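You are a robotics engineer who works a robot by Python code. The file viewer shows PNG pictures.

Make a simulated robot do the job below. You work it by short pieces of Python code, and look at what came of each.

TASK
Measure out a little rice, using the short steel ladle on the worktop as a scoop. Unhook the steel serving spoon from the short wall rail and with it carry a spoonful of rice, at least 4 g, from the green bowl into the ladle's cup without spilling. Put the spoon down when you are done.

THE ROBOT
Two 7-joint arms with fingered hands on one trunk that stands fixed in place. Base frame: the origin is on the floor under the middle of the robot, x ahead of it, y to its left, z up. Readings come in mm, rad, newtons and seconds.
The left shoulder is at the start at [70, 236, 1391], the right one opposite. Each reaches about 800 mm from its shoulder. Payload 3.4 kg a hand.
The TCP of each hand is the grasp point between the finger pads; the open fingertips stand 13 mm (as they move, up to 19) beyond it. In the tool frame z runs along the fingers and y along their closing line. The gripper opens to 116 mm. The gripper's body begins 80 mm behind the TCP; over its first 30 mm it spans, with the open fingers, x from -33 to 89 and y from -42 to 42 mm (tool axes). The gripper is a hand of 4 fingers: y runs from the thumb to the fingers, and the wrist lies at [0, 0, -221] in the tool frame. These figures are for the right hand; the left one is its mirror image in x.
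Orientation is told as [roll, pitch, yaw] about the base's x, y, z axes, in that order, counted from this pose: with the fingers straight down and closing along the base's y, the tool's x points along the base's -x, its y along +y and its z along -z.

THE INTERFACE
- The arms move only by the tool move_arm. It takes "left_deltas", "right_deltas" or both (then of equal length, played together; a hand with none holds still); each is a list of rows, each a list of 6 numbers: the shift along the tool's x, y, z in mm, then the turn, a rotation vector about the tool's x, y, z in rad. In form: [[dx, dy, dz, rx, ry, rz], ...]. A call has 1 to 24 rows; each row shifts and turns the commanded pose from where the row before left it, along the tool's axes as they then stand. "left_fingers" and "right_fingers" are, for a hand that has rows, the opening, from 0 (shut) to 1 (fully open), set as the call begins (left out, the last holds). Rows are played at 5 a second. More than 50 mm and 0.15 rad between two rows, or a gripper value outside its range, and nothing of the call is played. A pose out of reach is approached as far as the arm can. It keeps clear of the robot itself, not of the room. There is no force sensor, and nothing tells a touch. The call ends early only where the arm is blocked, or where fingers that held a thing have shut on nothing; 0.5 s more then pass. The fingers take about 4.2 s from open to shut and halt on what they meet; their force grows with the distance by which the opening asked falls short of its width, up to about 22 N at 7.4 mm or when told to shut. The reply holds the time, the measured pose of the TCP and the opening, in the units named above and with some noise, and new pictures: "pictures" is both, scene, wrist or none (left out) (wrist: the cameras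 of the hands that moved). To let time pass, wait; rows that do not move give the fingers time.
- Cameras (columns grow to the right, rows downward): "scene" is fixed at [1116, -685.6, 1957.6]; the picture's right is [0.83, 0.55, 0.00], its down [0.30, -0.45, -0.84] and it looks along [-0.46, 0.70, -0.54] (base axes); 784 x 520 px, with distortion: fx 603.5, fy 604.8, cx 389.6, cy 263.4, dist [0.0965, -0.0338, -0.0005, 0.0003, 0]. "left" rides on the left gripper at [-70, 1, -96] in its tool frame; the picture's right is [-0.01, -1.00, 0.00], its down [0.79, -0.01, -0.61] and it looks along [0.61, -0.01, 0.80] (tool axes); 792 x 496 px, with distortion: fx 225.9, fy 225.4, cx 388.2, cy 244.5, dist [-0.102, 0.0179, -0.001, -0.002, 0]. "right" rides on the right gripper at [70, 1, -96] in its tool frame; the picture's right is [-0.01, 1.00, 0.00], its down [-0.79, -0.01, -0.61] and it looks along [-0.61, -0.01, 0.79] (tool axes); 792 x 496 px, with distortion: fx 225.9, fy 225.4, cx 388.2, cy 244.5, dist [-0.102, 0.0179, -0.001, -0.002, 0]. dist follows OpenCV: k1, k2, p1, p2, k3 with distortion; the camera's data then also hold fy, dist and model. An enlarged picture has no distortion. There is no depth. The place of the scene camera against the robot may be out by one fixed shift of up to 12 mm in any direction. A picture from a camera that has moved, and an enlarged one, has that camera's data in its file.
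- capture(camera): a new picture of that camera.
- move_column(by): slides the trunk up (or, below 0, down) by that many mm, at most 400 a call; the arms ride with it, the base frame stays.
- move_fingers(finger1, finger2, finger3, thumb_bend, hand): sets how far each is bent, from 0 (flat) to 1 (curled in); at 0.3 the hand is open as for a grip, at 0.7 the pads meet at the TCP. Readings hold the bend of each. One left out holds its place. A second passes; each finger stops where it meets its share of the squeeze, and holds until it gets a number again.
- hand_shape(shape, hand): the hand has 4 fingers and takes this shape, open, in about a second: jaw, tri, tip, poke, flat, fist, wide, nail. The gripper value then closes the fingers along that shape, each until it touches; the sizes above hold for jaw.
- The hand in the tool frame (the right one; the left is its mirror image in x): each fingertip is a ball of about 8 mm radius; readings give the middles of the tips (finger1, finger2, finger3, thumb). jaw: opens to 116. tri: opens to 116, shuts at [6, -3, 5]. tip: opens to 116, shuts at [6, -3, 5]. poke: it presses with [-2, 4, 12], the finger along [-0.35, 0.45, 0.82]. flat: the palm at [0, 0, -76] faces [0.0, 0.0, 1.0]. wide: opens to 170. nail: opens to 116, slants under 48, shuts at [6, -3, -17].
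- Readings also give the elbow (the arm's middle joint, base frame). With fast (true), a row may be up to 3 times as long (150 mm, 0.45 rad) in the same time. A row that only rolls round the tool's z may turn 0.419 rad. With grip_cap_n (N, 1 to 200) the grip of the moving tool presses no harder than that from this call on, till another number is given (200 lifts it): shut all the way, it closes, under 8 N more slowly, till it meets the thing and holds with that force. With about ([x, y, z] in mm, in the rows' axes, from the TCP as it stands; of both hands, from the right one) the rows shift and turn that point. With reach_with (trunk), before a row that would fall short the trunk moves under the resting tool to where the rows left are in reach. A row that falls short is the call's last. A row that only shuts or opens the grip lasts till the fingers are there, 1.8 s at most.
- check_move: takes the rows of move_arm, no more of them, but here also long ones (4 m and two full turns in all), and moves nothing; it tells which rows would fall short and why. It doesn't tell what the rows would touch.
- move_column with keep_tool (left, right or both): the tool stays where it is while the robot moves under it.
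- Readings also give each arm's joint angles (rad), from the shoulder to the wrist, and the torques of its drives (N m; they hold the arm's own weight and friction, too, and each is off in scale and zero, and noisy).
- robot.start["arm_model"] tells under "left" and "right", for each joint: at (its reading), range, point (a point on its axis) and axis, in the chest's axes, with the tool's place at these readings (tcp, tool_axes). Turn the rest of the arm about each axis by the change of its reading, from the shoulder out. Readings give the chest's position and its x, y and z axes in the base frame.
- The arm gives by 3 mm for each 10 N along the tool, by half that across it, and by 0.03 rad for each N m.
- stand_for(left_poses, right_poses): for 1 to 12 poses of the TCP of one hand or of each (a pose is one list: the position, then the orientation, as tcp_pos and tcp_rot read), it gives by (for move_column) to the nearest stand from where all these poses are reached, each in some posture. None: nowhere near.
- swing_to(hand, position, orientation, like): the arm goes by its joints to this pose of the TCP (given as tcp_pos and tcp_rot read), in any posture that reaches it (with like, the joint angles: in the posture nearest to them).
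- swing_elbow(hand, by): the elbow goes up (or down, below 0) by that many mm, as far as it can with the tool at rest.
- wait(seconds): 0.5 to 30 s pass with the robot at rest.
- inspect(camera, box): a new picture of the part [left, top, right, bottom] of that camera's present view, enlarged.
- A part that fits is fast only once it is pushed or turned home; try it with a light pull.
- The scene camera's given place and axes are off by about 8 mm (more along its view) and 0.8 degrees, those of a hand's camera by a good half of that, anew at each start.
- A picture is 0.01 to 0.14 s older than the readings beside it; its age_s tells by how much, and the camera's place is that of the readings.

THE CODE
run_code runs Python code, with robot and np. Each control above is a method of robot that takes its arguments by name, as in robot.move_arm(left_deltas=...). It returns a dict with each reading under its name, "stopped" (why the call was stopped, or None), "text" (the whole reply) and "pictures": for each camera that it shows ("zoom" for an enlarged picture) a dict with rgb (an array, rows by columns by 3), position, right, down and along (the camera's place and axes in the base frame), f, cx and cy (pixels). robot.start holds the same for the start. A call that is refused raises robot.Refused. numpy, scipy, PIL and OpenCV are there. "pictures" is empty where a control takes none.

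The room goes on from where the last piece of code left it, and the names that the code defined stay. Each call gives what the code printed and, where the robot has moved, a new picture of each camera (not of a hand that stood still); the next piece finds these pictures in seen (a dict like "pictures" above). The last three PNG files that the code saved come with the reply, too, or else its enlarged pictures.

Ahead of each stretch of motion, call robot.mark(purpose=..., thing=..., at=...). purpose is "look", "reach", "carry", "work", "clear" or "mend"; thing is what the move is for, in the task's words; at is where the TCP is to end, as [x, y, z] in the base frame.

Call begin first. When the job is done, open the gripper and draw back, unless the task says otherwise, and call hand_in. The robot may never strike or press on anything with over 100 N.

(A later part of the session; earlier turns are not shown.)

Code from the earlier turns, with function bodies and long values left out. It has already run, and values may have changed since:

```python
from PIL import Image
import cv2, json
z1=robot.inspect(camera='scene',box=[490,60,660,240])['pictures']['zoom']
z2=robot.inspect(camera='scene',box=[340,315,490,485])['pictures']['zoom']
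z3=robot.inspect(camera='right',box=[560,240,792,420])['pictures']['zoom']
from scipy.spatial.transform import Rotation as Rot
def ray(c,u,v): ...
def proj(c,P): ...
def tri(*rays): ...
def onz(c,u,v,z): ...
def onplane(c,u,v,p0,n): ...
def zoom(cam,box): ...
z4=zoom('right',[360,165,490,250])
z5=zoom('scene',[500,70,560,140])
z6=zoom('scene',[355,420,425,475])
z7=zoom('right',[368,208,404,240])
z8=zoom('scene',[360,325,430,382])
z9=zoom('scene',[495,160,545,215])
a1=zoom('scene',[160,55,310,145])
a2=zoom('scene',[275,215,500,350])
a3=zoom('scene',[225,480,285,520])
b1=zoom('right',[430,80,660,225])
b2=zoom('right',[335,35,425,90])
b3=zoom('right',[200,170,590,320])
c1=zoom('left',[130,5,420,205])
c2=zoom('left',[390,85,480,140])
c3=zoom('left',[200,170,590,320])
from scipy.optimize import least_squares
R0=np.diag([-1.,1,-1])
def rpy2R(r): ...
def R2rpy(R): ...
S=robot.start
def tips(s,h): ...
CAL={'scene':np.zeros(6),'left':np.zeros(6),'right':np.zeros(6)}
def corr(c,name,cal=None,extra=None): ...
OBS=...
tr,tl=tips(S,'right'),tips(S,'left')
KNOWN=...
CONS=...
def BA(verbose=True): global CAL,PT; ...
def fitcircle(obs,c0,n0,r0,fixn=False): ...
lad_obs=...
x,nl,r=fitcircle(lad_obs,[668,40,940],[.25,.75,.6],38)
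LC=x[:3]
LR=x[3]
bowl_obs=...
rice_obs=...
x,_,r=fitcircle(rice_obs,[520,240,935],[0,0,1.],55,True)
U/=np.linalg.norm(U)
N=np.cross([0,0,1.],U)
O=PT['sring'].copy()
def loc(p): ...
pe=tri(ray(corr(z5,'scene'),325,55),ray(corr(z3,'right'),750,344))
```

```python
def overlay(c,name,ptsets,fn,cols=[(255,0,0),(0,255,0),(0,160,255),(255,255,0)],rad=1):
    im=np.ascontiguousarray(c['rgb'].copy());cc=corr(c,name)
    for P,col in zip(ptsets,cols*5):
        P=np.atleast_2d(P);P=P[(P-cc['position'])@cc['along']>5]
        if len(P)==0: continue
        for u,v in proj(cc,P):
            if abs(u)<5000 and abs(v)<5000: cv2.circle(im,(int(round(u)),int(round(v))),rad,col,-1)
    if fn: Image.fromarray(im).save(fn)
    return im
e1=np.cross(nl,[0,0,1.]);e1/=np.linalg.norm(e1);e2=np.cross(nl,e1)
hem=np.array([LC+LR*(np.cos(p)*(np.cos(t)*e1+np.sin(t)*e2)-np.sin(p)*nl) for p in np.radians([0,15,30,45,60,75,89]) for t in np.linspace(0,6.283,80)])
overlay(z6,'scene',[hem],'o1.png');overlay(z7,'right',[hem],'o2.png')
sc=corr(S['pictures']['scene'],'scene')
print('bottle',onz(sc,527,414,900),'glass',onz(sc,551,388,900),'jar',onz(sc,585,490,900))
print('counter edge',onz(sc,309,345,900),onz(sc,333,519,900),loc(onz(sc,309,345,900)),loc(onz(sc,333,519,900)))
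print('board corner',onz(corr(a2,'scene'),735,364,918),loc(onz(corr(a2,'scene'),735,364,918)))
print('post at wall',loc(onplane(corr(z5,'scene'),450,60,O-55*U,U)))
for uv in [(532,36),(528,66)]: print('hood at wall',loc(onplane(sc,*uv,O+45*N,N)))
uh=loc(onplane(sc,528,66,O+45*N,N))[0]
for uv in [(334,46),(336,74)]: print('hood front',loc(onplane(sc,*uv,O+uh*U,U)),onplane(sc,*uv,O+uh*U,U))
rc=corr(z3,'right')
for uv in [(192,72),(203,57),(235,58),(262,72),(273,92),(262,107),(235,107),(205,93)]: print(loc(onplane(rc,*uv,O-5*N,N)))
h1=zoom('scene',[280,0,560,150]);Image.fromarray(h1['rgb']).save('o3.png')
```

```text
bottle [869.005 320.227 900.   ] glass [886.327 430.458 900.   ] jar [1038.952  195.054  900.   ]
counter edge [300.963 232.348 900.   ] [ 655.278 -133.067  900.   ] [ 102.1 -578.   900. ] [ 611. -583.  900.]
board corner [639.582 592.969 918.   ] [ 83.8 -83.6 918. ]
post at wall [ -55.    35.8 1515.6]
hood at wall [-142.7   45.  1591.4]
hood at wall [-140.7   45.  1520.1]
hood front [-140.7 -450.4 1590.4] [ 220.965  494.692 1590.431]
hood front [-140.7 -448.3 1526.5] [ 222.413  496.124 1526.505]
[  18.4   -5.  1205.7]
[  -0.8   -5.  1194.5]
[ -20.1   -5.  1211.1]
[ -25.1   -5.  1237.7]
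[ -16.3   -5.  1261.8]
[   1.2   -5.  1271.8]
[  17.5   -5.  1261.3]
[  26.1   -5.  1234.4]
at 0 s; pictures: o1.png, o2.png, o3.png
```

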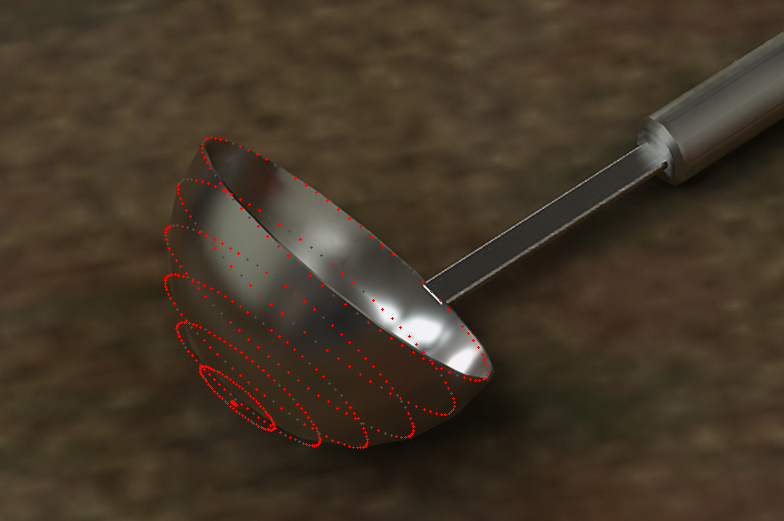

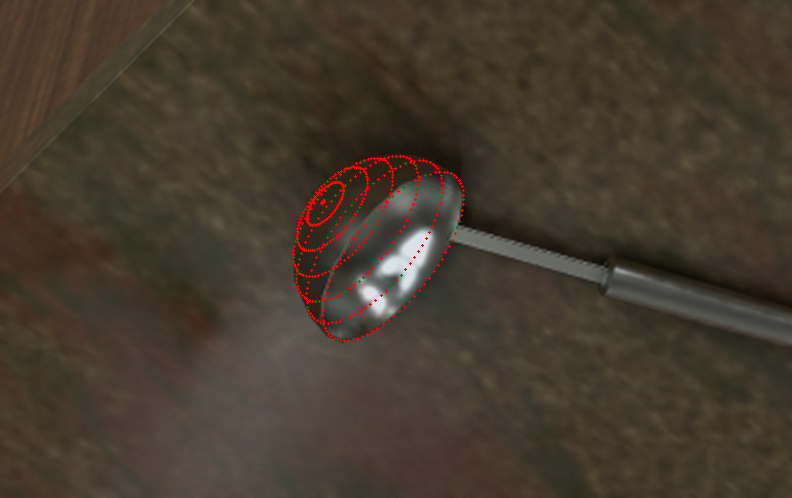

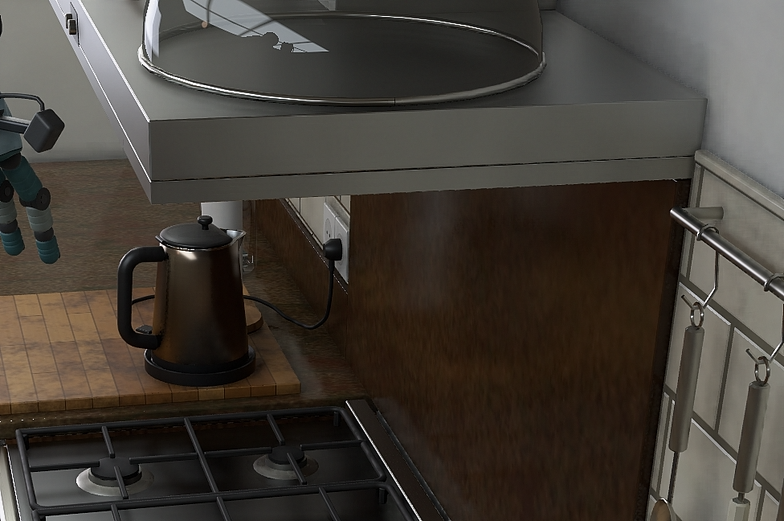

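```python
AM=S['arm_model']
def rod(a,t):
    K=np.array([[0,-a[2],a[1]],[a[2],0,-a[0]],[-a[1],a[0],0]]);return np.eye(3)+np.sin(t)*K+(1-np.cos(t))*K@K
def fk(q,h='left',cz=1391.7,full=False):
    m=AM[h];R=np.eye(3);t=np.zeros(3);pts=[];axs=[]
    for i in range(7):
        a=np.array(m['axis'][i]);a/=np.linalg.norm(a);p=np.array(m['point'][i])
        pts.append(R@p+t);axs.append(R@a)
        Ri=rod(a,q[i]-m['at'][i]);t=t+R@(p-Ri@p);R=R@Ri
    off=np.array([1.5,2,cz-1])
    P=R@np.array(m['tcp'])+t+off;RT=R@np.array(m['tool_axes']).T
    if full: return P,RT,np.array(pts)+off,np.array(axs)
    return P,RT
LO,HI=np.array(AM['left']['range']).T
def ik(P,R,q0,cz,h='left',w=0.02,qref=None):
    q=np.array(q0,float)
    for it in range(80):
        p,r,pts,axs=fk(q,h,cz,True)
        e=np.r_[(P-p)/300,Rot.from_matrix(R@r.T).as_rotvec()]
        J=np.r_[np.cross(axs,p-pts).T/300,axs.T]
        Ji=J.T@np.linalg.inv(J@J.T+1e-4*np.eye(6))
        dq=Ji@e
        if qref is not None and it<60: dq+=(np.eye(7)-Ji@J)@(0.3*(qref-q))
        elif np.linalg.norm(e)<1e-4: break
        dq*=min(1,0.3/max(1e-9,np.abs(dq).max()))
        q=np.clip(q+dq,LO,HI)
    return q,np.linalg.norm(e)
q0=np.array(S['left_joint angles'])
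p,r,pts,axs=fk(q0,full=True);print(p,pts,np.linalg.norm(pts[3]-pts[1]),np.linalg.norm(pts[5]-pts[3]))
for e in (0.035,.2,.4,.6,.8,1.0):
    q=np.zeros(7);q[3]=e;pp=fk(q,full=True)[2];print(e,np.linalg.norm(pp[5]-pp[1]))
print(fk(np.zeros(7),full=True))
Z=np.array([0,0,1.])
def spoonR(az,pitch,roll=0):  # columns s (to tip), w (left), o (opening); degrees, pitch>0 tip down
    return Rot.from_euler('ZYX',[az,pitch,roll],degrees=True).as_matrix()
RH=np.stack([-Z,U,-N],1)
def graspR(a,b=0):
    a=np.radians(a);z=N*np.cos(a)+U*np.sin(a);x=-Z
    return np.stack([x,np.cross(z,x),z],1)@Rot.from_rotvec([0,np.radians(b),0]).as_matrix()
GZ=1368;LT=GZ-1194
SH=np.array([70,236.])
for a in (0,10,20,30,40):
    Rg=graspR(a);G=RH.T@Rg
    w=np.r_[O[:2],GZ]-221*Rg[:,2];print('a',a,'rail wrist',w.round(),np.linalg.norm(w[:2]-SH).round(),loc(w))
    for az in (250,265,280,295):
        out=[]
        for pit in (0,25,45,55):
            Rs=spoonR(az,pit);tcp=np.array([662,25,918])-LT*Rs[:,0];w=tcp-221*(Rs@G)[:,2]
            out.append((int(np.linalg.norm(w[:2]-SH)),int(w[2])))
        print('   ',az,out)
```

```text
[ 201.584  282.624 1523.085] [[  70.1    169.5   1391.1  ]
 [  70.1    236.4   1391.1  ]
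 [  31.578  284.728 1445.049]
 [ -38.674  391.445 1590.559]
 [  33.89   365.951 1656.401]
 [ 200.873  282.504 1744.484]
 [ 201.05   282.534 1689.484]] 275.05321415212774 304.8665288465069
0.035 577.9842484371391
0.2 579.9177396350736
0.4 576.9874159415818
0.6 568.307614210111
0.8 553.9657905013572
1.0 534.1065538611398
(array([ 70.877, 237.443, 592.647]), array([[ 0.   ,  1.   ,  0.001],
       [ 1.   , -0.   ,  0.001],
       [ 0.001,  0.001, -1.   ]]), array([[  70.1  ,  169.5  , 1391.1  ],
       [  70.053,  236.4  , 1391.115],
       [  70.21 ,  236.554, 1309.079],
       [  99.014,  236.745, 1117.592],
       [  70.459,  236.878, 1020.457],
       [  70.672,  237.114,  814.047],
       [  70.731,  237.185,  759.047]]), array([[ 0.   , -1.   , -0.001],
       [ 1.   , -0.   ,  0.001],
       [-0.001, -0.001,  1.   ],
       [-0.   , -1.   , -0.001],
       [-0.001, -0.001,  1.   ],
       [-0.   , -1.   , -0.001],
       [-0.001, -0.001,  1.   ]]))
a 0 rail wrist [ 483.  556. 1368.] 522.0 [  -0. -221. 1368.]
    250 [(653, 1139), (632, 1191), (629, 1197), (633, 1187)]
    265 [(608, 1139), (615, 1191), (637, 1197), (653, 1187)]
    280 [(563, 1139), (599, 1191), (645, 1197), (672, 1187)]
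    295 [(521, 1139), (585, 1191), (652, 1197), (687, 1187)]
a 10 rail wrist [ 458.  586. 1368.] 523.0 [ -38.4 -217.6 1368. ]
    250 [(616, 1135), (594, 1188), (590, 1194), (594, 1185)]
    265 [(569, 1135), (577, 1188), (600, 1194), (617, 1185)]
    280 [(526, 1135), (563, 1188), (612, 1194), (639, 1185)]
    295 [(488, 1135), (555, 1188), (624, 1194), (661, 1185)]
a 20 rail wrist [ 439.  619. 1368.] 532.0 [ -75.6 -207.7 1368. ]
    250 [(580, 1125), (557, 1179), (553, 1187), (556, 1179)]
    265 [(532, 1125), (539, 1179), (562, 1187), (579, 1179)]
    280 [(490, 1125), (528, 1179), (577, 1187), (605, 1179)]
    295 [(457, 1125), (525, 1179), (595, 1187), (632, 1179)]
a 30 rail wrist [ 426.  655. 1368.] 550.0 [-110.5 -191.4 1368. ]
    250 [(547, 1109), (524, 1164), (518, 1176), (520, 1170)]
    265 [(497, 1109), (504, 1164), (526, 1176), (542, 1170)]
    280 [(456, 1109), (494, 1164), (542, 1176), (570, 1170)]
    295 [(430, 1109), (496, 1164), (565, 1176), (601, 1170)]
a 40 rail wrist [ 420.  693. 1368.] 576.0 [-142.1 -169.3 1368. ]
    250 [(518, 1087), (494, 1144), (486, 1160), (487, 1157)]
    265 [(466, 1087), (471, 1144), (491, 1160), (506, 1157)]
    280 [(426, 1087), (462, 1144), (507, 1160), (534, 1157)]
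    295 [(405, 1087), (468, 1144), (533, 1160), (569, 1157)]
at 0 s; pictures: none, as the robot has not moved
```

```python
from scipy.spatial.transform import Slerp
from scipy.interpolate import PchipInterpolator
def rows_of(start,poses):
    P,R=start;out=[]
    for p,r in poses:
        out.append([float(v) for v in np.r_[R.T@(p-P),Rot.from_matrix(R.T@r).as_rotvec()]]);P,R=p,r
    return out
def ease(n,k=0.6):
    t=np.arange(1,n+1)/n;return (1-k)*t+k*(3*t*t-2*t**3)
def bez(ctrl,t):
    c=[np.array(x,float) for x in ctrl]
    while len(c)>1: c=[(1-t)*a+t*b for a,b in zip(c[:-1],c[1:])]
    return c[0]
def slerp(Ra,Rb,t): return Ra@Rot.from_rotvec(t*Rot.from_matrix(Ra.T@Rb).as_rotvec()).as_matrix()
def hood_d(p):
    l=loc(p);return np.linalg.norm([max(0,l[0]+130),max(0,-460-l[1]),max(0,1515-l[2])])
def armclear(q,cz):
    P,R,pts,_=fk(q,'left',cz,True)
    S_=[(pts[1]+(pts[3]-pts[1])*t,60) for t in np.linspace(0,1,6)]+[(pts[3]+(pts[5]-pts[3])*t,55) for t in np.linspace(0,1,8)]+[(P-R[:,2]*d,50) for d in (0,50,100,150,200)]+[(P+R@[-75,0,-105],35)]
    return min(hood_d(p)-r for p,r in S_)
def simulate(poses,q,cz,every=1):
    for i,(p,r) in enumerate(poses):
        q,e=ik(p,r,q,cz)
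        if i%every==0 or i==len(poses)-1 or e>2e-3:
            pts=fk(q,'left',cz,True)[2]
            print(i,p.round(),q.round(2),'err %.3f'%e,'elbow',pts[3].round(),'reach %.0f'%np.linalg.norm(pts[5]-pts[1]),'hood %.0f'%armclear(q,cz))
    return q
A_=27;Rg=graspR(A_)
Pg=np.r_[O[:2],GZ]-2*Rg[:,2]
Ppre=Pg-85*Rg[:,2]
DZ=-150
Ps=np.array(S['left_tcp_pos'])+[0,0,DZ];Rs0=rpy2R(S['left_tcp_rot'])
path=[(bez([Ps,[330,300,1250],[500,520,1310],Ppre],t),slerp(Rs0,Rg,t)) for t in ease(20,.5)]
rw=np.array(rows_of((Ps,Rs0),path));print(np.linalg.norm(rw[:,:3],axis=1).max(),np.linalg.norm(rw[:,3:],axis=1).max())
q=simulate(path+[(Pg,Rg),(Pg+18*Z,Rg)],q0,1391.7+DZ)
print(robot.check_move(left_deltas=rw.tolist())['text'])
G=RH.T@Rg
ps=[np.r_[Pg,R2rpy(Rg)].tolist()]
for tip,az,pit in [([660,18,930],255,0),([660,20,922],255,50),([535,282,912],270,45),([535,245,925],270,20)]:
    Rs=spoonR(az,pit);ps.append(np.r_[np.array(tip)-LT*Rs[:,0],R2rpy(Rs@G)].tolist())
print(robot.stand_for(left_poses=ps)['text'])
```

```text
38.68724898522916 0.09927004481026278
0 [ 214.  287. 1362.] [ 0.64  2.49  0.25  1.96 -0.39  1.95 -1.1 ] err 0.000 elbow [ -39.  397. 1436.] reach 370 hood 130
1 [ 228.  290. 1351.] [ 0.65  2.47  0.23  2.   -0.44  1.88 -1.1 ] err 0.000 elbow [ -40.  402. 1431.] reach 360 hood 127
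2 [ 244.  296. 1339.] [ 0.67  2.44  0.2   2.05 -0.51  1.8  -1.09] err 0.000 elbow [ -41.  408. 1425.] reach 349 hood 123
3 [ 263.  305. 1328.] [ 0.69  2.41  0.16  2.1  -0.58  1.71 -1.08] err 0.000 elbow [ -41.  415. 1419.] reach 339 hood 116
4 [ 284.  317. 1319.] [ 0.72  2.38  0.11  2.14 -0.68  1.62 -1.08] err 0.000 elbow [ -40.  422. 1411.] reach 329 hood 109
5 [ 307.  333. 1311.] [ 0.74  2.35  0.04  2.17 -0.78  1.53 -1.08] err 0.000 elbow [ -40.  430. 1403.] reach 322 hood 98
6 [ 331.  352. 1305.] [ 0.77  2.32 -0.03  2.19 -0.89  1.44 -1.08] err 0.000 elbow [ -39.  438. 1394.] reach 317 hood 85
7 [ 356.  375. 1302.] [ 0.8   2.29 -0.12  2.19 -1.01  1.34 -1.08] err 0.000 elbow [ -37.  445. 1385.] reach 316 hood 72
8 [ 381.  401. 1301.] [ 0.83  2.26 -0.22  2.18 -1.13  1.23 -1.09] err 0.000 elbow [ -35.  452. 1376.] reach 318 hood 59
9 [ 406.  429. 1302.] [ 0.84  2.23 -0.31  2.15 -1.24  1.12 -1.1 ] err 0.000 elbow [ -31.  458. 1369.] reach 325 hood 49
10 [ 430.  459. 1306.] [ 0.85  2.2  -0.39  2.11 -1.34  1.   -1.12] err 0.000 elbow [ -26.  464. 1361.] reach 336 hood 42
11 [ 453.  489. 1312.] [ 0.85  2.16 -0.46  2.05 -1.44  0.89 -1.13] err 0.000 elbow [ -19.  471. 1354.] reach 351 hood 43
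12 [ 474.  520. 1318.] [ 0.84  2.12 -0.51  1.97 -1.52  0.78 -1.14] err 0.000 elbow [ -10.  478. 1346.] reach 368 hood 50
13 [ 493.  551. 1326.] [ 0.83  2.06 -0.55  1.88 -1.59  0.68 -1.15] err 0.000 elbow [   1.  484. 1338.] reach 387 hood 54
14 [ 510.  580. 1334.] [ 0.82  2.   -0.57  1.79 -1.64  0.59 -1.17] err 0.000 elbow [  13.  491. 1328.] reach 406 hood 61
15 [ 524.  607. 1342.] [ 0.81  1.94 -0.57  1.69 -1.68  0.51 -1.2 ] err 0.000 elbow [  26.  497. 1317.] reach 426 hood 67
16 [ 536.  631. 1350.] [ 0.8   1.87 -0.56  1.6  -1.7   0.44 -1.25] err 0.000 elbow [  40.  502. 1305.] reach 445 hood 68
17 [ 545.  653. 1357.] [ 0.79  1.8  -0.54  1.5  -1.7   0.39 -1.32] err 0.000 elbow [  54.  506. 1292.] reach 461 hood 60
18 [ 552.  671. 1363.] [ 0.79  1.73 -0.51  1.42 -1.68  0.36 -1.4 ] err 0.000 elbow [  67.  509. 1280.] reach 476 hood 53
19 [ 557.  685. 1368.] [ 0.8   1.66 -0.47  1.34 -1.66  0.34 -1.5 ] err 0.000 elbow [  79.  510. 1268.] reach 488 hood 49
20 [ 638.  711. 1368.] [ 1.33  1.05 -0.32  0.77 -1.93  0.62 -2.06] err 0.000 elbow [ 217.  469. 1233.] reach 556 hood 74
21 [ 638.  711. 1386.] [ 1.43  1.02 -0.35  0.72 -1.96  0.65 -2.08] err 0.000 elbow [ 224.  464. 1246.] reach 561 hood 63
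every row is in reach
left fingertips at the last pose, as now bent (base frame): [[541.0, 747.0, 1538.0], [541.0, 747.0, 1500.0], [581.0, 621.0, 1499.0], [581.0, 621.0, 1537.0]]
solution.py:74: UserWarning: Gimbal lock detected. Setting third angle to zero since it is not possible to uniquely determine all angles.
by: None
at 0 s; pictures: scene
```

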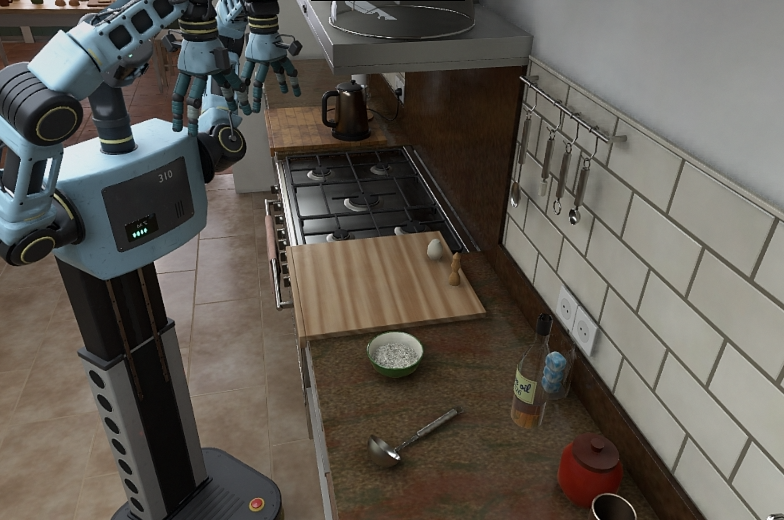

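```python
import warnings;warnings.filterwarnings('ignore')
for p in ps: print(np.round(p,2),robot.stand_for(left_poses=[p])['text'])
def spose(tip,az,pit,G,roll=0):
    Rs=spoonR(az,pit,roll);return np.array(tip)-LT*Rs[:,0],Rs@G
def pl(P,R): return np.r_[P,R2rpy(R)].tolist()
for a in (27,32,37):
    G_=RH.T@graspR(a)
    print(a,'rail',robot.stand_for(left_poses=[pl(Pg,graspR(a))])['text'])
    for az in (245,255,265,275):
        print(a,az,[robot.stand_for(left_poses=[pl(*spose([660,18,926],az,pit,G_))])['text'] for pit in (0,25,50)])
```

```text
[ 638.19  710.76 1368.      0.31   -1.57    0.  ] by: 0.0
[705.03 186.07 930.    -0.47   0.     1.31] by: -200.0
[ 688.95  128.03 1055.29   -0.47   -0.87    1.31] by: -200.0
[ 535.    405.04 1035.04   -0.47   -0.79    1.57] by: 0.0
[535.   408.51 984.51  -0.47  -0.35   1.57] by: 0.0
27 rail by: 0.0
27 245 ['by: None', 'by: -200.0', 'by: -200.0']
27 255 ['by: -200.0', 'by: -200.0', 'by: -200.0']
27 265 ['by: -200.0', 'by: -200.0', 'by: -200.0']
27 275 ['by: -200.0', 'by: -200.0', 'by: None']
32 rail by: None
32 245 ['by: None', 'by: -200.0', 'by: -200.0']
32 255 ['by: -300.0', 'by: -200.0', 'by: -200.0']
32 265 ['by: -300.0', 'by: -200.0', 'by: -200.0']
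32 275 ['by: -200.0', 'by: -200.0', 'by: -200.0']
37 rail by: None
37 245 ['by: -300.0', 'by: -200.0', 'by: -200.0']
37 255 ['by: -300.0', 'by: -200.0', 'by: -200.0']
37 265 ['by: -300.0', 'by: -200.0', 'by: -200.0']
37 275 ['by: -200.0', 'by: -200.0', 'by: -200.0']
at 0 s; pictures: scene
```

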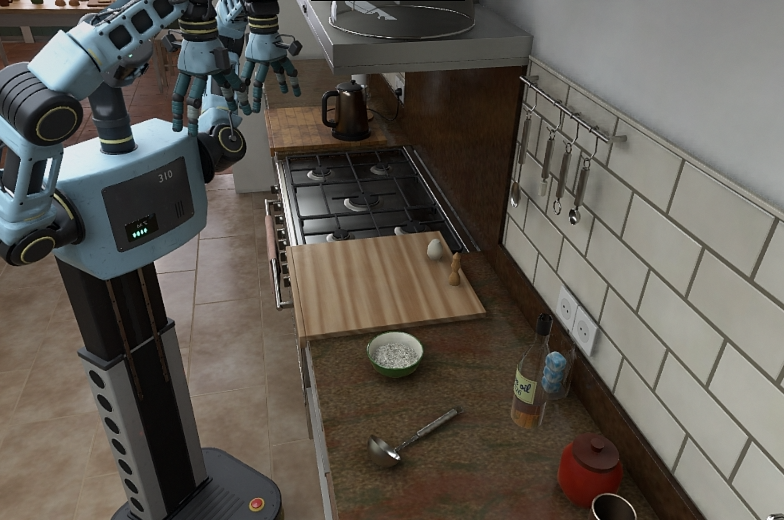

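```python
P00=np.array(S['left_tcp_pos'])
for dz in (-90,-120,-150,-190,-230):
    pp=[(p-[0,0,dz],r) for p,r in path[1::2]]+[(Pg-[0,0,dz],Rg),(Pg+18*Z-[0,0,dz],Rg)]
    print(dz,robot.check_move(left_deltas=rows_of((P00,Rs0),pp))['text'].split('\nleft fingertips')[0])
dz=-200
for az in (240,250,260,270,280):
    pp=[(p+[0,0,120],r) for p,r in path[4::5]]
    pp+=[(p-[0,0,dz],r) for p,r in [spose([535,300,1000],265,45,G),spose([535,282,912],265,45,G),spose([535,245,925],265,20,G),spose([535,245,1000],265,0,G),spose([660,18,990],az,0,G),spose([660,18,930],az,0,G),spose([660,18,925],az,25,G),spose([660,18,925],az,55,G)]]
    print(az,robot.check_move(left_deltas=rows_of((P00,Rs0),pp))['text'].split('\nleft fingertips')[0])
```

```text
-90 every row is in reach
-120 every row is in reach
-150 every row is in reach
-190 every row is in reach
-230 left hand would fall short: row 1, 12 (row 1: joint 2, 6 at its end (1 is at the shoulder); short by 44.0 mm and 0.07 rad; no clear posture reaches the last pose from here; with reach_with the robot looks for a place from which the rows are in reach)
240 left hand would fall short: row 9, 10 (row 9: the arm is stretched; short by 12.0 mm and 0.017 rad; another posture of the arm reaches the last pose; with reach_with the robot looks for a place from which the rows are in reach)
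250 every row is in reach
260 every row is in reach
270 every row is in reach
280 left hand would fall short: row 12 (row 12: joint 2 at its end (1 is at the shoulder); short by 3.0 mm and 0.017 rad; no clear posture reaches the last pose from here; it does with the tool turned by [0.017, -0.14, -0.209] rad about the base axes; with reach_with the robot looks for a place from which the rows are in reach)
at 0 s; pictures: scene
```

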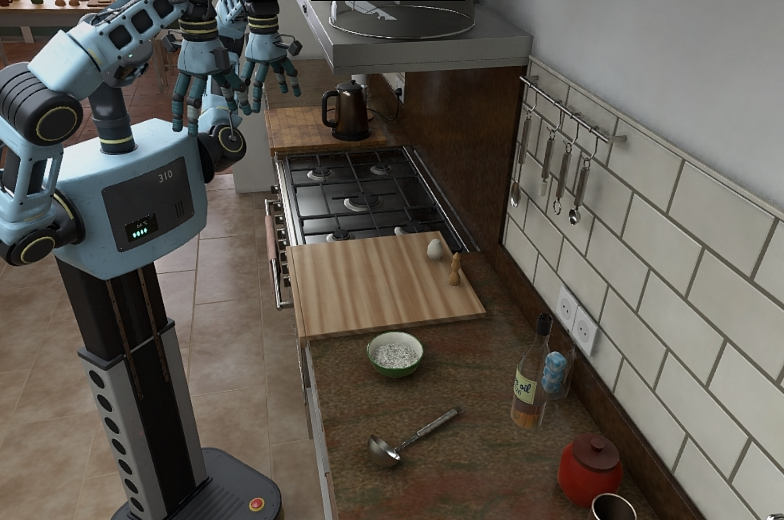

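```python
def meas(r,h='left'): return np.array(r[h+'_tcp_pos']),rpy2R(r[h+'_tcp_rot'])
def status(r):
    p,R=meas(r)
    print('t',r['time'],'stop',r['stopped'],'tcp',p,'err',(p-CMD[0]).round(1),Rot.from_matrix(R@CMD[1].T).as_rotvec().round(3),'gap',r['left_finger_gap'])
    print(' q',r['left_joint angles'],'tau',r['left_joint torques'],'elbow',r['left_elbow'],'chest',r['chest position'])
def go(poses,**kw):
    global CMD,LAST
    r=robot.move_arm(left_deltas=rows_of(CMD,poses),**kw)
    CMD=poses[-1];LAST=r;status(r)
    if r['stopped']: print(r['text'])
    return r
A_=28;Rg=graspR(A_);G=RH.T@Rg
Pg=np.r_[O[:2],GZ]-2*Rg[:,2];Ppre=Pg-85*Rg[:,2]
robot.mark(purpose='reach',thing='steel serving spoon',at=Pg.round().tolist())
r=robot.move_column(by=DZ)
CMD=meas(r);status(r)
path=[(bez([CMD[0],[345,300,1240],[510,520,1300],Ppre],t),slerp(CMD[1],Rg,t)) for t in ease(20,.5)]
r=go(path,left_fingers=0.42)
print(r['text'])
```

```text
t 2.5 stop None tcp [ 202.4  283.8 1372.6] err [0. 0. 0.] [0. 0. 0.] gap 115.9
 q [0.62, 2.508, 0.271, 1.916, -0.346, 2.009, -1.107] tau [0.27, 3.89, 1.57, -3.67, -0.04, -0.02, 0.06] elbow [-36.0, 394.0, 1440.3] chest [2.0, 0.5, 1241.6]
t 7.9 stop None tcp [ 556.4  685.7 1368.6] err [-0.4 -0.7  0.6] [ 0.     0.003 -0.003] gap 48.7
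 q [0.955, 1.662, -0.602, 1.349, -1.592, 0.358, -1.58] tau [5.78, 7.27, 6.05, 0.79, -0.11, -0.7, 0.1] elbow [77.2, 508.9, 1265.0] chest [1.6, 2.7, 1242.2]
time: 7.9
left_tcp_pos: [556.4, 685.7, 1368.6]
left_tcp_rot: [0.418, -1.568, -0.13]
left_finger_gap: 48.7
left_shape: jaw
left_bend: [0.53, 0.53, 0.53, 0.53]
left_fingertips: [[-18.5, 31.7, 4.4], [19.0, 32.4, 4.9], [19.3, -32.0, 4.7], [-18.1, -32.0, 5.4]]
left_joint angles: [0.955, 1.662, -0.602, 1.349, -1.592, 0.358, -1.58]
left_joint torques: [5.78, 7.27, 6.05, 0.79, -0.11, -0.7, 0.1]
left_elbow: [77.2, 508.9, 1265.0]
right_tcp_pos: [281.3, 47.8, 1414.7]
right_tcp_rot: [0.001, 0.004, -0.002]
right_finger_gap: 115.9
right_shape: jaw
right_bend: [0.3, 0.3, 0.3, 0.3]
right_fingertips: [[19.9, 65.9, 4.7], [-18.9, 66.2, 4.2], [-18.5, -66.5, 5.0], [19.1, -65.5, 5.6]]
right_joint angles: [2.669, -0.005, -1.595, 1.052, 2.616, -2.009, -0.269]
right_joint torques: [6.5, 4.02, 2.32, -4.46, -0.05, -0.11, -0.01]
right_elbow: [196.5, -205.9, 1485.2]
left joints allow a turn about the tool's z of: [1.396, -4.538]
trunk travel left (down, up): [-748.0, 192.0]
chest position: [1.6, 2.7, 1242.2]
chest axes: [[1.0, 0.0, -0.0015], [0.0, 1.0, -0.0021], [0.0015, 0.0021, 1.0]]
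at 8 s; pictures: scene, right, left
```

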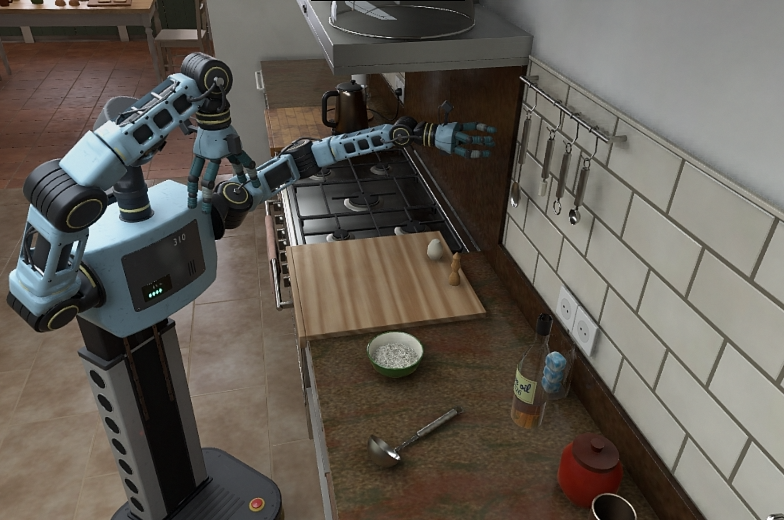

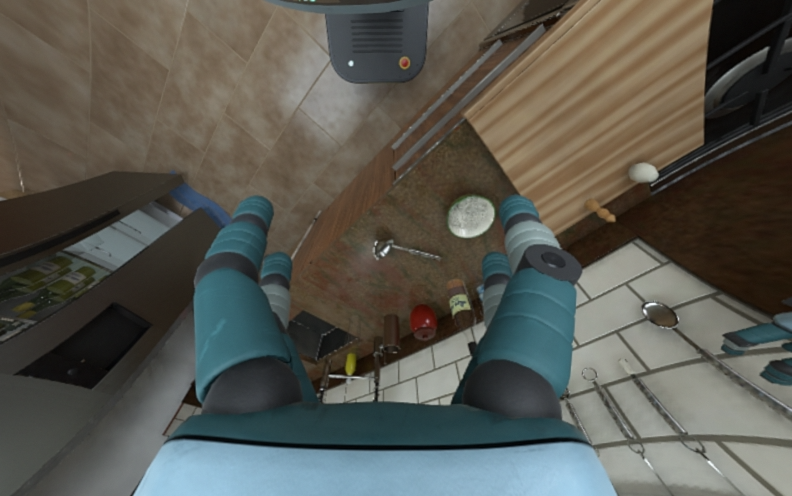

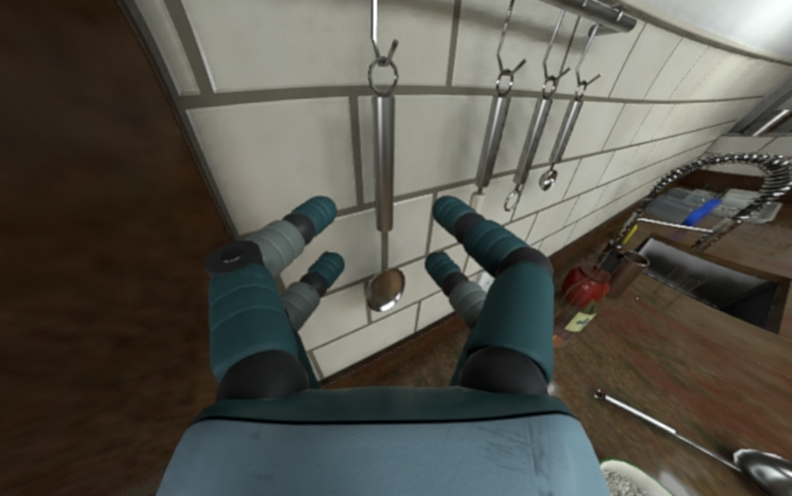

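```python
S1=r
d1=zoom('left',[330,20,440,110])
d2=zoom('left',[320,215,450,320])
d3=zoom('scene',[450,95,560,170])
print(proj(corr(d3,'scene'),tips(S1,'left')))
print(proj(corr(d1,'left'),[O,O-16.1*N+18*Z]))
```

```text
[[314.257 242.286]
 [305.035 337.844]
 [279.736 404.018]
 [292.534 306.049]]
[[390.344 305.415]
 [452.682 108.033]]
at 8 s; pictures: 083_zoom.png, 084_zoom.png, 085_zoom.png
```

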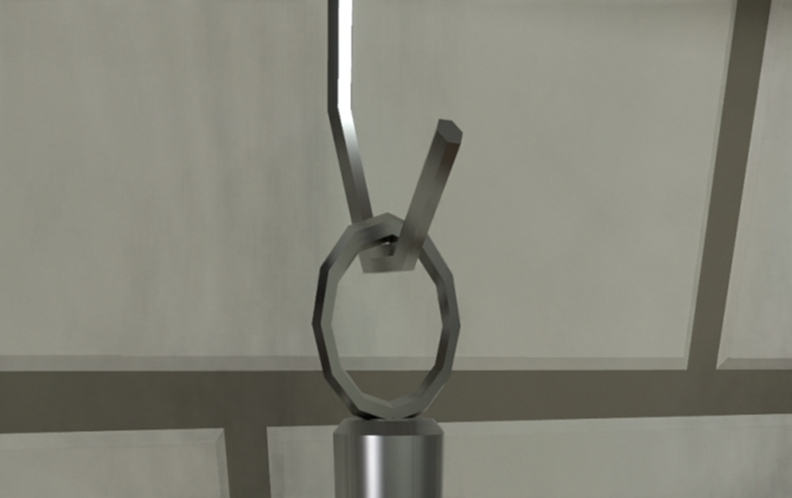

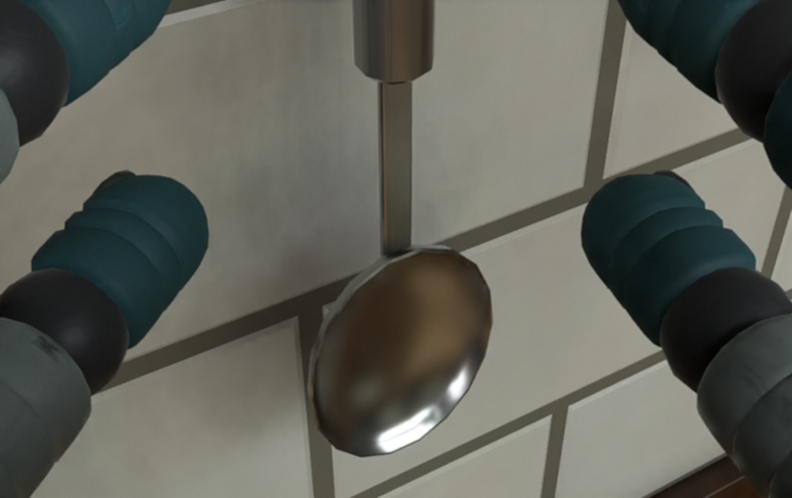

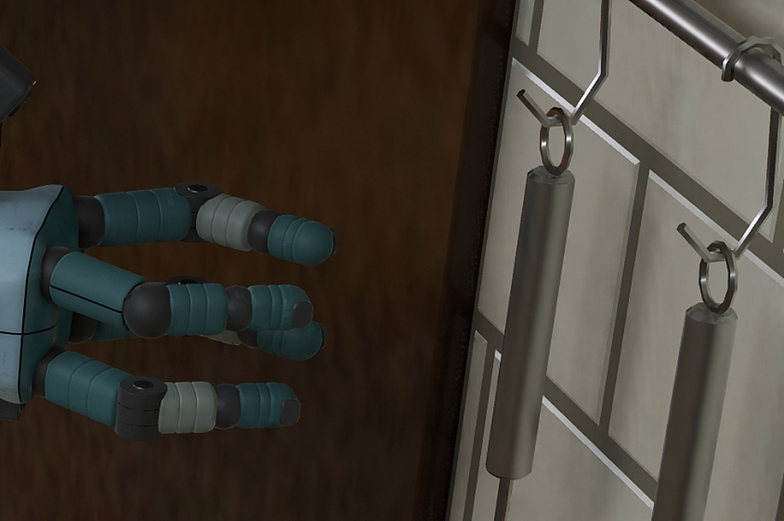

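```python
d4=zoom('left',[580,375,792,496])
d5=zoom('right',[365,185,505,275])
d6=zoom('left',[480,50,620,200])
```

```text
at 8 s; pictures: 086_zoom.png, 087_zoom.png, 088_zoom.png
```

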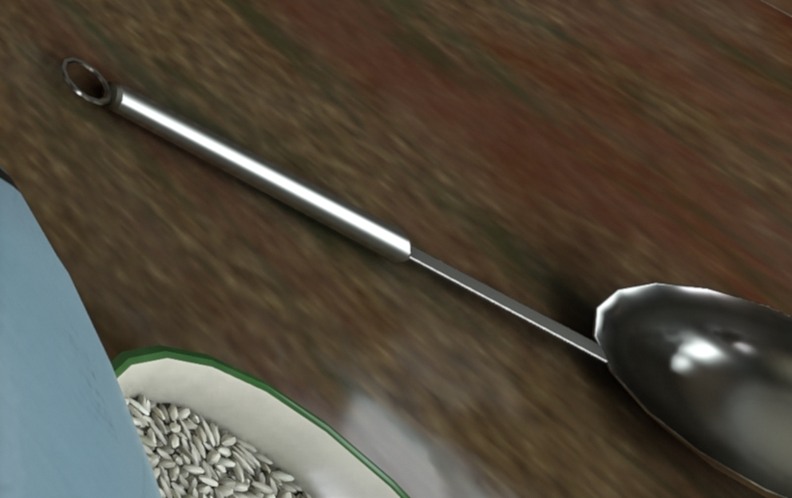

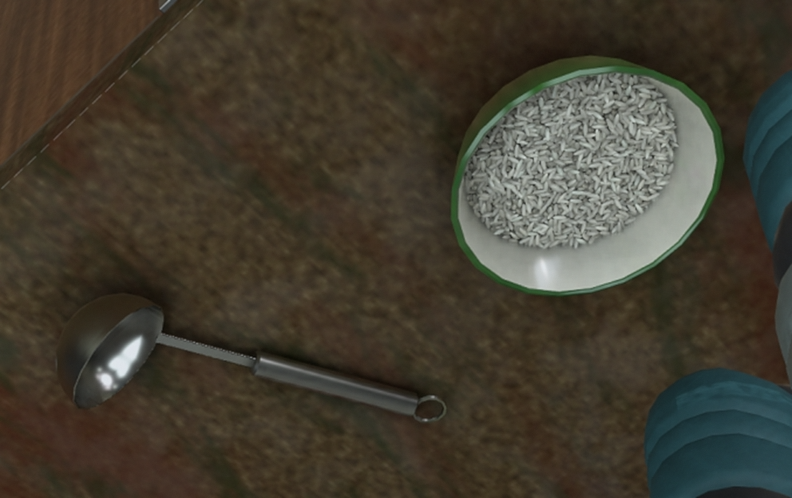

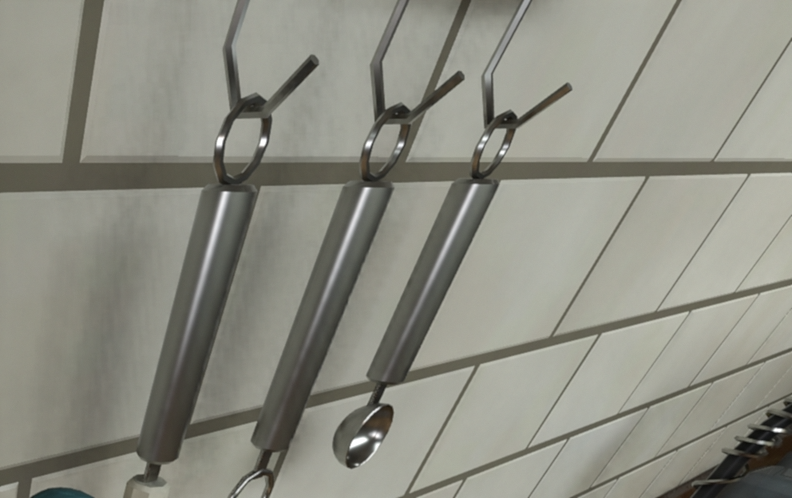

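```python
OBS['sring'].append(('left',d1,387,322))
OBS['ring2'].append(('left',d6,243,141));OBS['ring3'].append(('left',d6,386,143))
OBS['hooktip']=[('scene',z5,346,281),('left',d1,450,131)]
OBS['hookbend']=[('scene',z5,436,263),('left',d1,340,110)]
OBS['lring']+=[('left',d4,86,81),('right',d5,430,408)]
OBS['lneck']+=[('right',d5,159,338)]
OBS['lhbot']+=[('right',d5,256,364)]
OBS['shbot']=[('scene',z9,405,29),('left',d2,395,68)]
t1=tips(S1,'left');KNOWN+=[('scene',d3,313,243,t1[0],1.2),('scene',d3,303,339,t1[1],1.2),('scene',d3,278,405,t1[2],1.2),('scene',d3,290,307,t1[3],1.2)]
BA()
O=PT['sring'].copy();U=(PT['hr4']-PT['hr1']);U[2]=0;U/=np.linalg.norm(U);N=np.cross(Z,U)
for k in('hooktip','hookbend','shbot','sbowl'):print(k,loc(PT[k]))
sp_obs=[('scene',z9,[(357,198),(335,207),(318,245),(308,300),(307,360),(315,415),(333,449),(348,447),(366,420),(380,370),(387,305),(385,250),(374,212)]),
 ('left',d2,[(424,247),(456,250),(481,270),(492,300),(490,335),(475,373),(449,410),(417,440),(385,454),(353,456),(328,441),(314,400),(318,355),(335,313),(362,280),(392,257)])]
rays=[ray(corr(c,n),u,v) for n,c,pts in sp_obs for u,v in pts]
RH=np.stack([-Z,U,-N],1);th=np.linspace(0,2*np.pi,1440)
def ellres(x,rays,Rb):
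    R=Rb@Rot.from_rotvec([x[5],x[6],0]).as_matrix()
    C=x[:3]+np.outer(x[3]*np.cos(th),R[:,0])+np.outer(x[4]*np.sin(th),R[:,1]);out=[]
    for o,d in rays:
        p=R.T@(o+d*((x[:3]-o)@R[:,2])/(d@R[:,2])-x[:3])
        out.append(np.linalg.norm(np.cross(C-o,d),axis=1).min()*np.sign((p[0]/x[3])**2+(p[1]/x[4])**2-1))
    return np.array(out)
s=least_squares(ellres,np.r_[PT['sbowl'],39,25,0,0],args=(rays,RH),x_scale=[1,1,1,1,1,.03,.03]);print(loc(s.x[:3]),s.x[3:5],np.degrees(s.x[5:]),s.fun.round(1));SPX=s.x
x,nl,r_=fitcircle(lad_obs+[('left',d4,[(596,310),(620,291),(660,284),(597,340),(625,392),(680,440),(750,482)])],LC,nl,38);print(x,np.degrees(x[4:]),r_.round(1))
```

```text
{'scene': array([ 5.068,  4.411,  1.617, -0.006,  0.02 , -0.002]), 'left': array([ 0.136, -3.138, -2.661,  0.001,  0.008,  0.008]), 'right': array([-0.525, -2.393, -0.873, -0.002, -0.002, -0.005])}
estop [136.  119.3 253.8] [-0.1  0.1  0.7 -0.3  0.4 -0.3]
s1 [144.8 178.4 245.2] [-0.  -0.1 -0.2  0.1 -0.2 -0. ]
s2 [179.6 143.7 245.1] [-0.1 -0.  -0.2  0.2 -0.3 -0. ]
s3 [191.2  99.5 244.8] [ 0.3 -0.  -0.2 -0.1  0.2  0.2]
s4 [ 179.8 -149.1  242.3] [-0.   0.3 -0.1  0.2]
s6 [ 100.9 -194.6  245.1] [-0.1 -0.  -0.1 -0.1]
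egg [389.3 757.1 983.4] [-0.1 -0.  -0.2 -0.5 -0.7 -0.2]
bc1 [317.5 917.1 917.5] [ 0.1 -0.   0.5  0.4  0.8 -0.1]
bc2 [288.3 239.8 917.4] [ 0.   0.1  0.1 -0.1  0.  -0.1]
bc3 [-35.6 561.3 917.5] [ 0.  -0.1  0.1 -0. ]
mill [ 500.7  673.3 1024.4] [-0.1  0.2  0.3  0.2]
lring [737.7 238.4 906. ] [ 0.7 -0.6 -0.4 -0.3  0.  -0.1 -0.1 -0.3]
lhbot [696.5 119.5 909. ] [-0.4  0.3 -0.   0.1  0.9  0.4]
lneck [675.6  57.9 908.9] [ 0.   0.   0.1 -0.1 -0.1  0.1]
sbowl [ 636.6  707.  1233.5] [-0.1  0.2  0.9  0.6]
sring [ 640.5  712.  1445.3] [-0.   0.2  0.4  0.1 -0.  -0.1]
ring2 [ 732.9  620.  1445.2] [-0.1  0.1 -0.1  0.3 -0.1 -0.1]
ring3 [ 789.7  563.3 1445.3] [-0.3  0.1 -0.3  0.3 -0.1 -0.3]
hr1 [ 639.6  712.7 1515.9] [ 0.   0.1  0.1 -0.1]
hr2 [ 732.1  620.8 1515.8] [ 0.  -0.2 -0.4 -0.3]
hr3 [ 789.2  563.6 1516.2] [ 0.  -0.2 -0.4 -0.3]
hr4 [ 845.1  505.8 1516. ] [ 0.1 -0.4 -0.4 -0.2]
hooktip [ 629.1  700.5 1463.4] [ 0.  -0.6  0.1  0.4]
hookbend [ 650.7  721.6 1468.2] [-0.   0.4 -0.1 -0.3]
shbot [ 639.8  711.3 1320.9] [ 0.3 -0.4  0.2  0.5]
[ 0.6  0.3 -0.2  0.3  0.3  0.1 -0.1  0.  -0.6 -0.5  0.3 -0.6  0.3  0.   0.1  0.1 -0.1  0.2  0.   0.1 -0.2  0.1  0.6  0.5  0.1 -0.5  1.7 -0.2  0.  -1.  -0.7
  0.2  1.3  1.3 -0.2 -0.8 -0.2 -0.3 -0.4 -0.8  0.2 -0.  -0.  -0.4  0.8 -0.3  0.   0.1 -0.  -0.   0.3 -0.1 -0.  -0.2 -0.1  0.1  0.   0.4 -0.2 -0.1  0.   0.3
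 -1.1  0.1  0.1  0.1 -0.1  0.  -0.1]
hooktip [   0.1  -16.1 1463.4]
hookbend [   0.4   14.  1468.2]
shbot [  -0.    -1.  1320.9]
sbowl [   0.8   -6.2 1233.5]
[   0.1   -5.9 1234.1] [37.214 25.989] [-0.299 -0.441] [-1.1 -0.3  0.   0.2  0.2  0.5  1.1  0.1 -0.6 -0.6 -0.2  0.4  0.3  0.1  0.2  0.4  0.5  0.2 -0.6 -1.1 -0.7 -0.6  0.1  0.3 -0.3 -0.1  0.3  0.2  0.3]
[667.539  33.997 938.314  39.968   0.88    1.228] [50.445 70.344] [-0.9  0.5  1.1  1.3  0.8  1.4  1.  -0.9 -1.4 -1.3 -1.2 -1.3 -1.3 -0.2 -2.1 -2.  -2.2 -2.1 -1.4 -0.7  0.7  2.5  1.7  0.8  0.5  1.4  1.   0.9  0.7  1.3  0.5
 -0.5]
at 8 s; pictures: none, as the robot has not moved
```

```python
GZ=1370
Hc=O-0.6*N;Hc[2]=GZ
Pg=Hc-4*Rg[:,2]
P0=CMD[0]
r=go([(P0+(Pg-P0)*t,Rg) for t in ease(6,.7)],left_fingers=0.32)
r=go([(Pg,Rg)],left_fingers=0.0)
print(r['text'])
d1=zoom('left',[280,0,490,150])
d2=zoom('left',[290,170,480,400])
d3=zoom('scene',[470,95,560,170])
```

```text
t 9.8 stop None tcp [ 634.8  708.1 1371.7] err [-1.4 -2.3  1.7] [-0.     0.004 -0.003] gap 37.2
 q [1.363, 1.127, -0.496, 0.819, -1.798, 0.592, -2.023] tau [10.05, 2.02, 2.94, 3.85, 0.21, -0.76, 0.03] elbow [202.3, 479.5, 1237.5] chest [1.4, 1.8, 1242.0]
t 12.0 stop None tcp [ 635.3  708.2 1371.5] err [-0.9 -2.2  1.5] [-0.     0.007 -0.001] gap 12.9
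 q [1.365, 1.127, -0.497, 0.817, -1.799, 0.593, -2.023] tau [9.38, 2.8, 2.9, 3.87, 0.13, -0.65, 0.08] elbow [202.3, 479.5, 1237.5] chest [1.8, 1.6, 1242.0]
time: 12.0
left_tcp_pos: [635.3, 708.2, 1371.5]
left_tcp_rot: [0.251, -1.564, 0.039]
left_finger_gap: 12.9
left_shape: jaw
left_bend: [0.66, 0.67, 0.68, 0.66]
left_fingertips: [[-19.5, 12.9, 4.8], [18.9, 13.6, 4.5], [19.2, -11.5, 4.0], [-19.5, -12.0, 2.7]]
left_joint angles: [1.365, 1.127, -0.497, 0.817, -1.799, 0.593, -2.023]
left_joint torques: [9.38, 2.8, 2.9, 3.87, 0.13, -0.65, 0.08]
left_elbow: [202.3, 479.5, 1237.5]
right_tcp_pos: [281.7, 47.9, 1414.7]
right_tcp_rot: [0.001, 0.004, -0.002]
right_finger_gap: 115.9
right_shape: jaw
right_bend: [0.3, 0.3, 0.3, 0.3]
right_fingertips: [[19.9, 65.9, 4.7], [-18.9, 66.2, 4.2], [-18.5, -66.5, 5.0], [19.1, -65.5, 5.6]]
right_joint angles: [2.67, -0.005, -1.595, 1.054, 2.616, -2.009, -0.267]
right_joint torques: [6.56, 3.96, 2.43, -4.26, -0.02, -0.12, -0.01]
right_elbow: [196.5, -205.9, 1485.2]
left joints allow a turn about the tool's z of: [0.873, -5.411]
trunk travel left (down, up): [-748.0, 192.0]
chest position: [1.8, 1.6, 1242.0]
chest axes: [[1.0, 0.0, -0.0023], [0.0, 1.0, -0.0021], [0.0023, 0.0021, 1.0]]
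at 12 s; pictures: scene, left, 091_zoom.png, 092_zoom.png, 093_zoom.png
```

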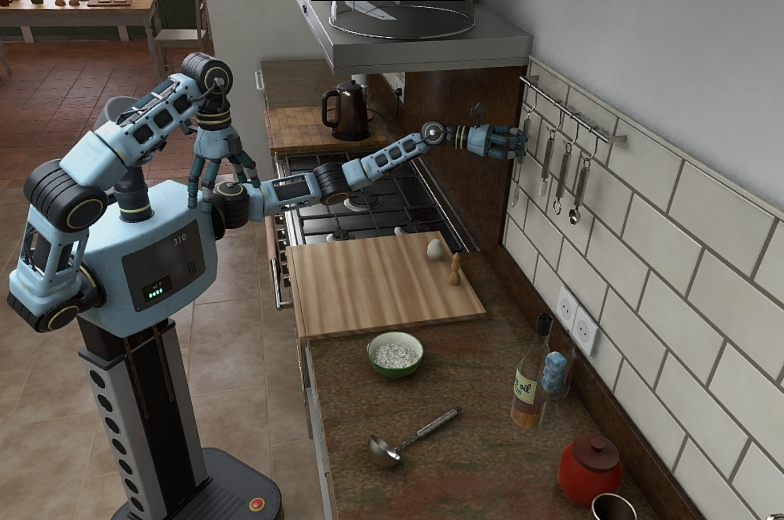

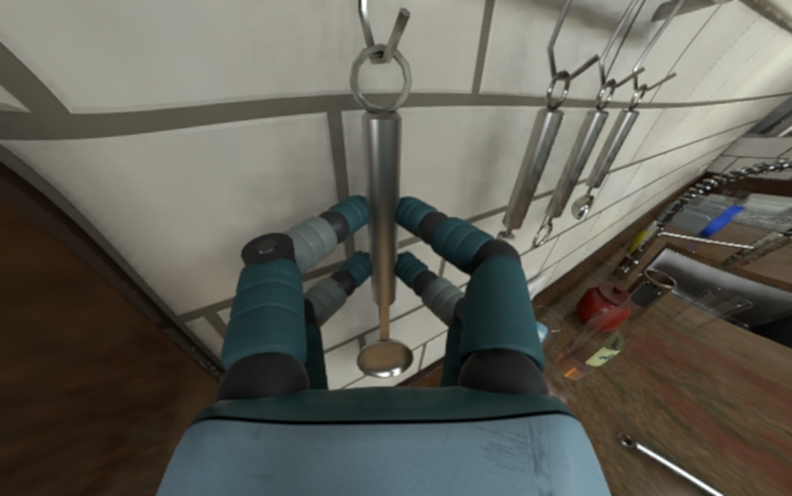

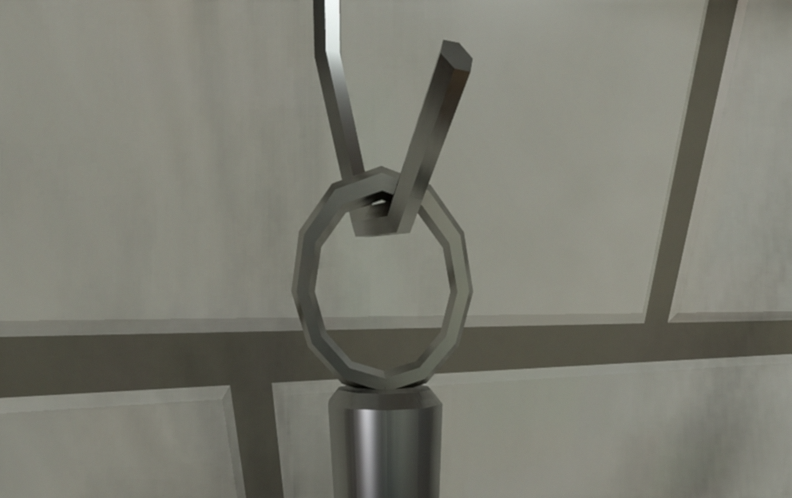

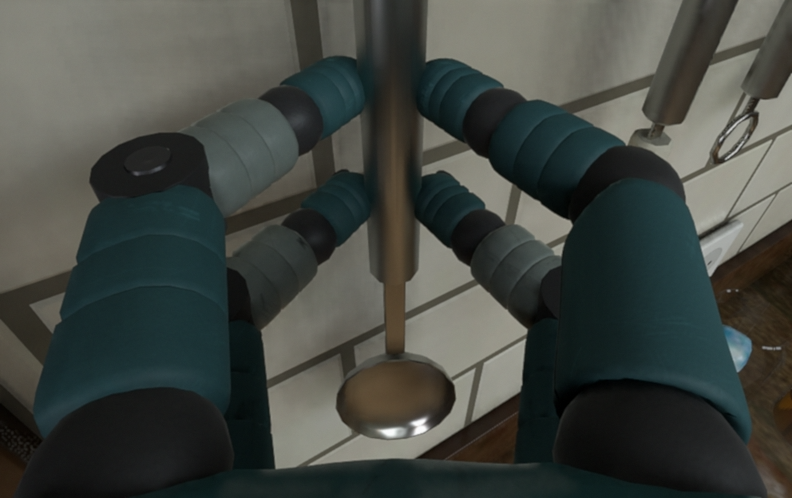

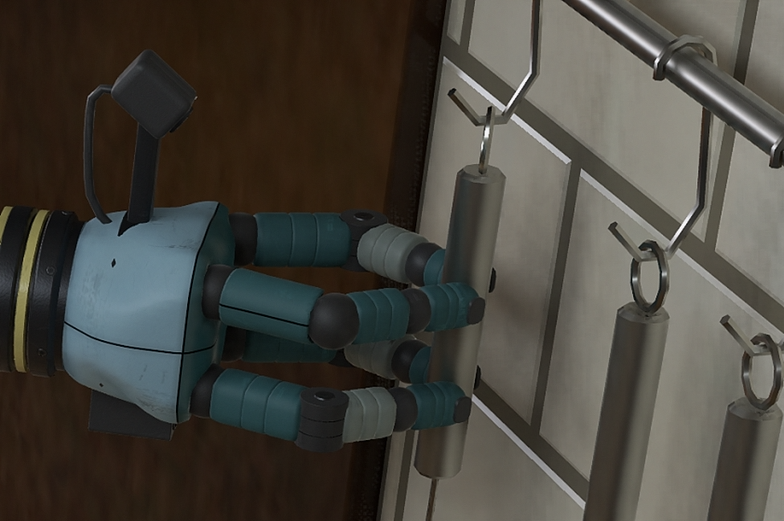

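```python
e1_=zoom('left',[345,325,425,390])
e2_=zoom('scene',[495,160,545,215])
e3_=zoom('right',[625,285,700,345])
```

```text
at 12 s; pictures: 095_zoom.png, 096_zoom.png, 097_zoom.png
```

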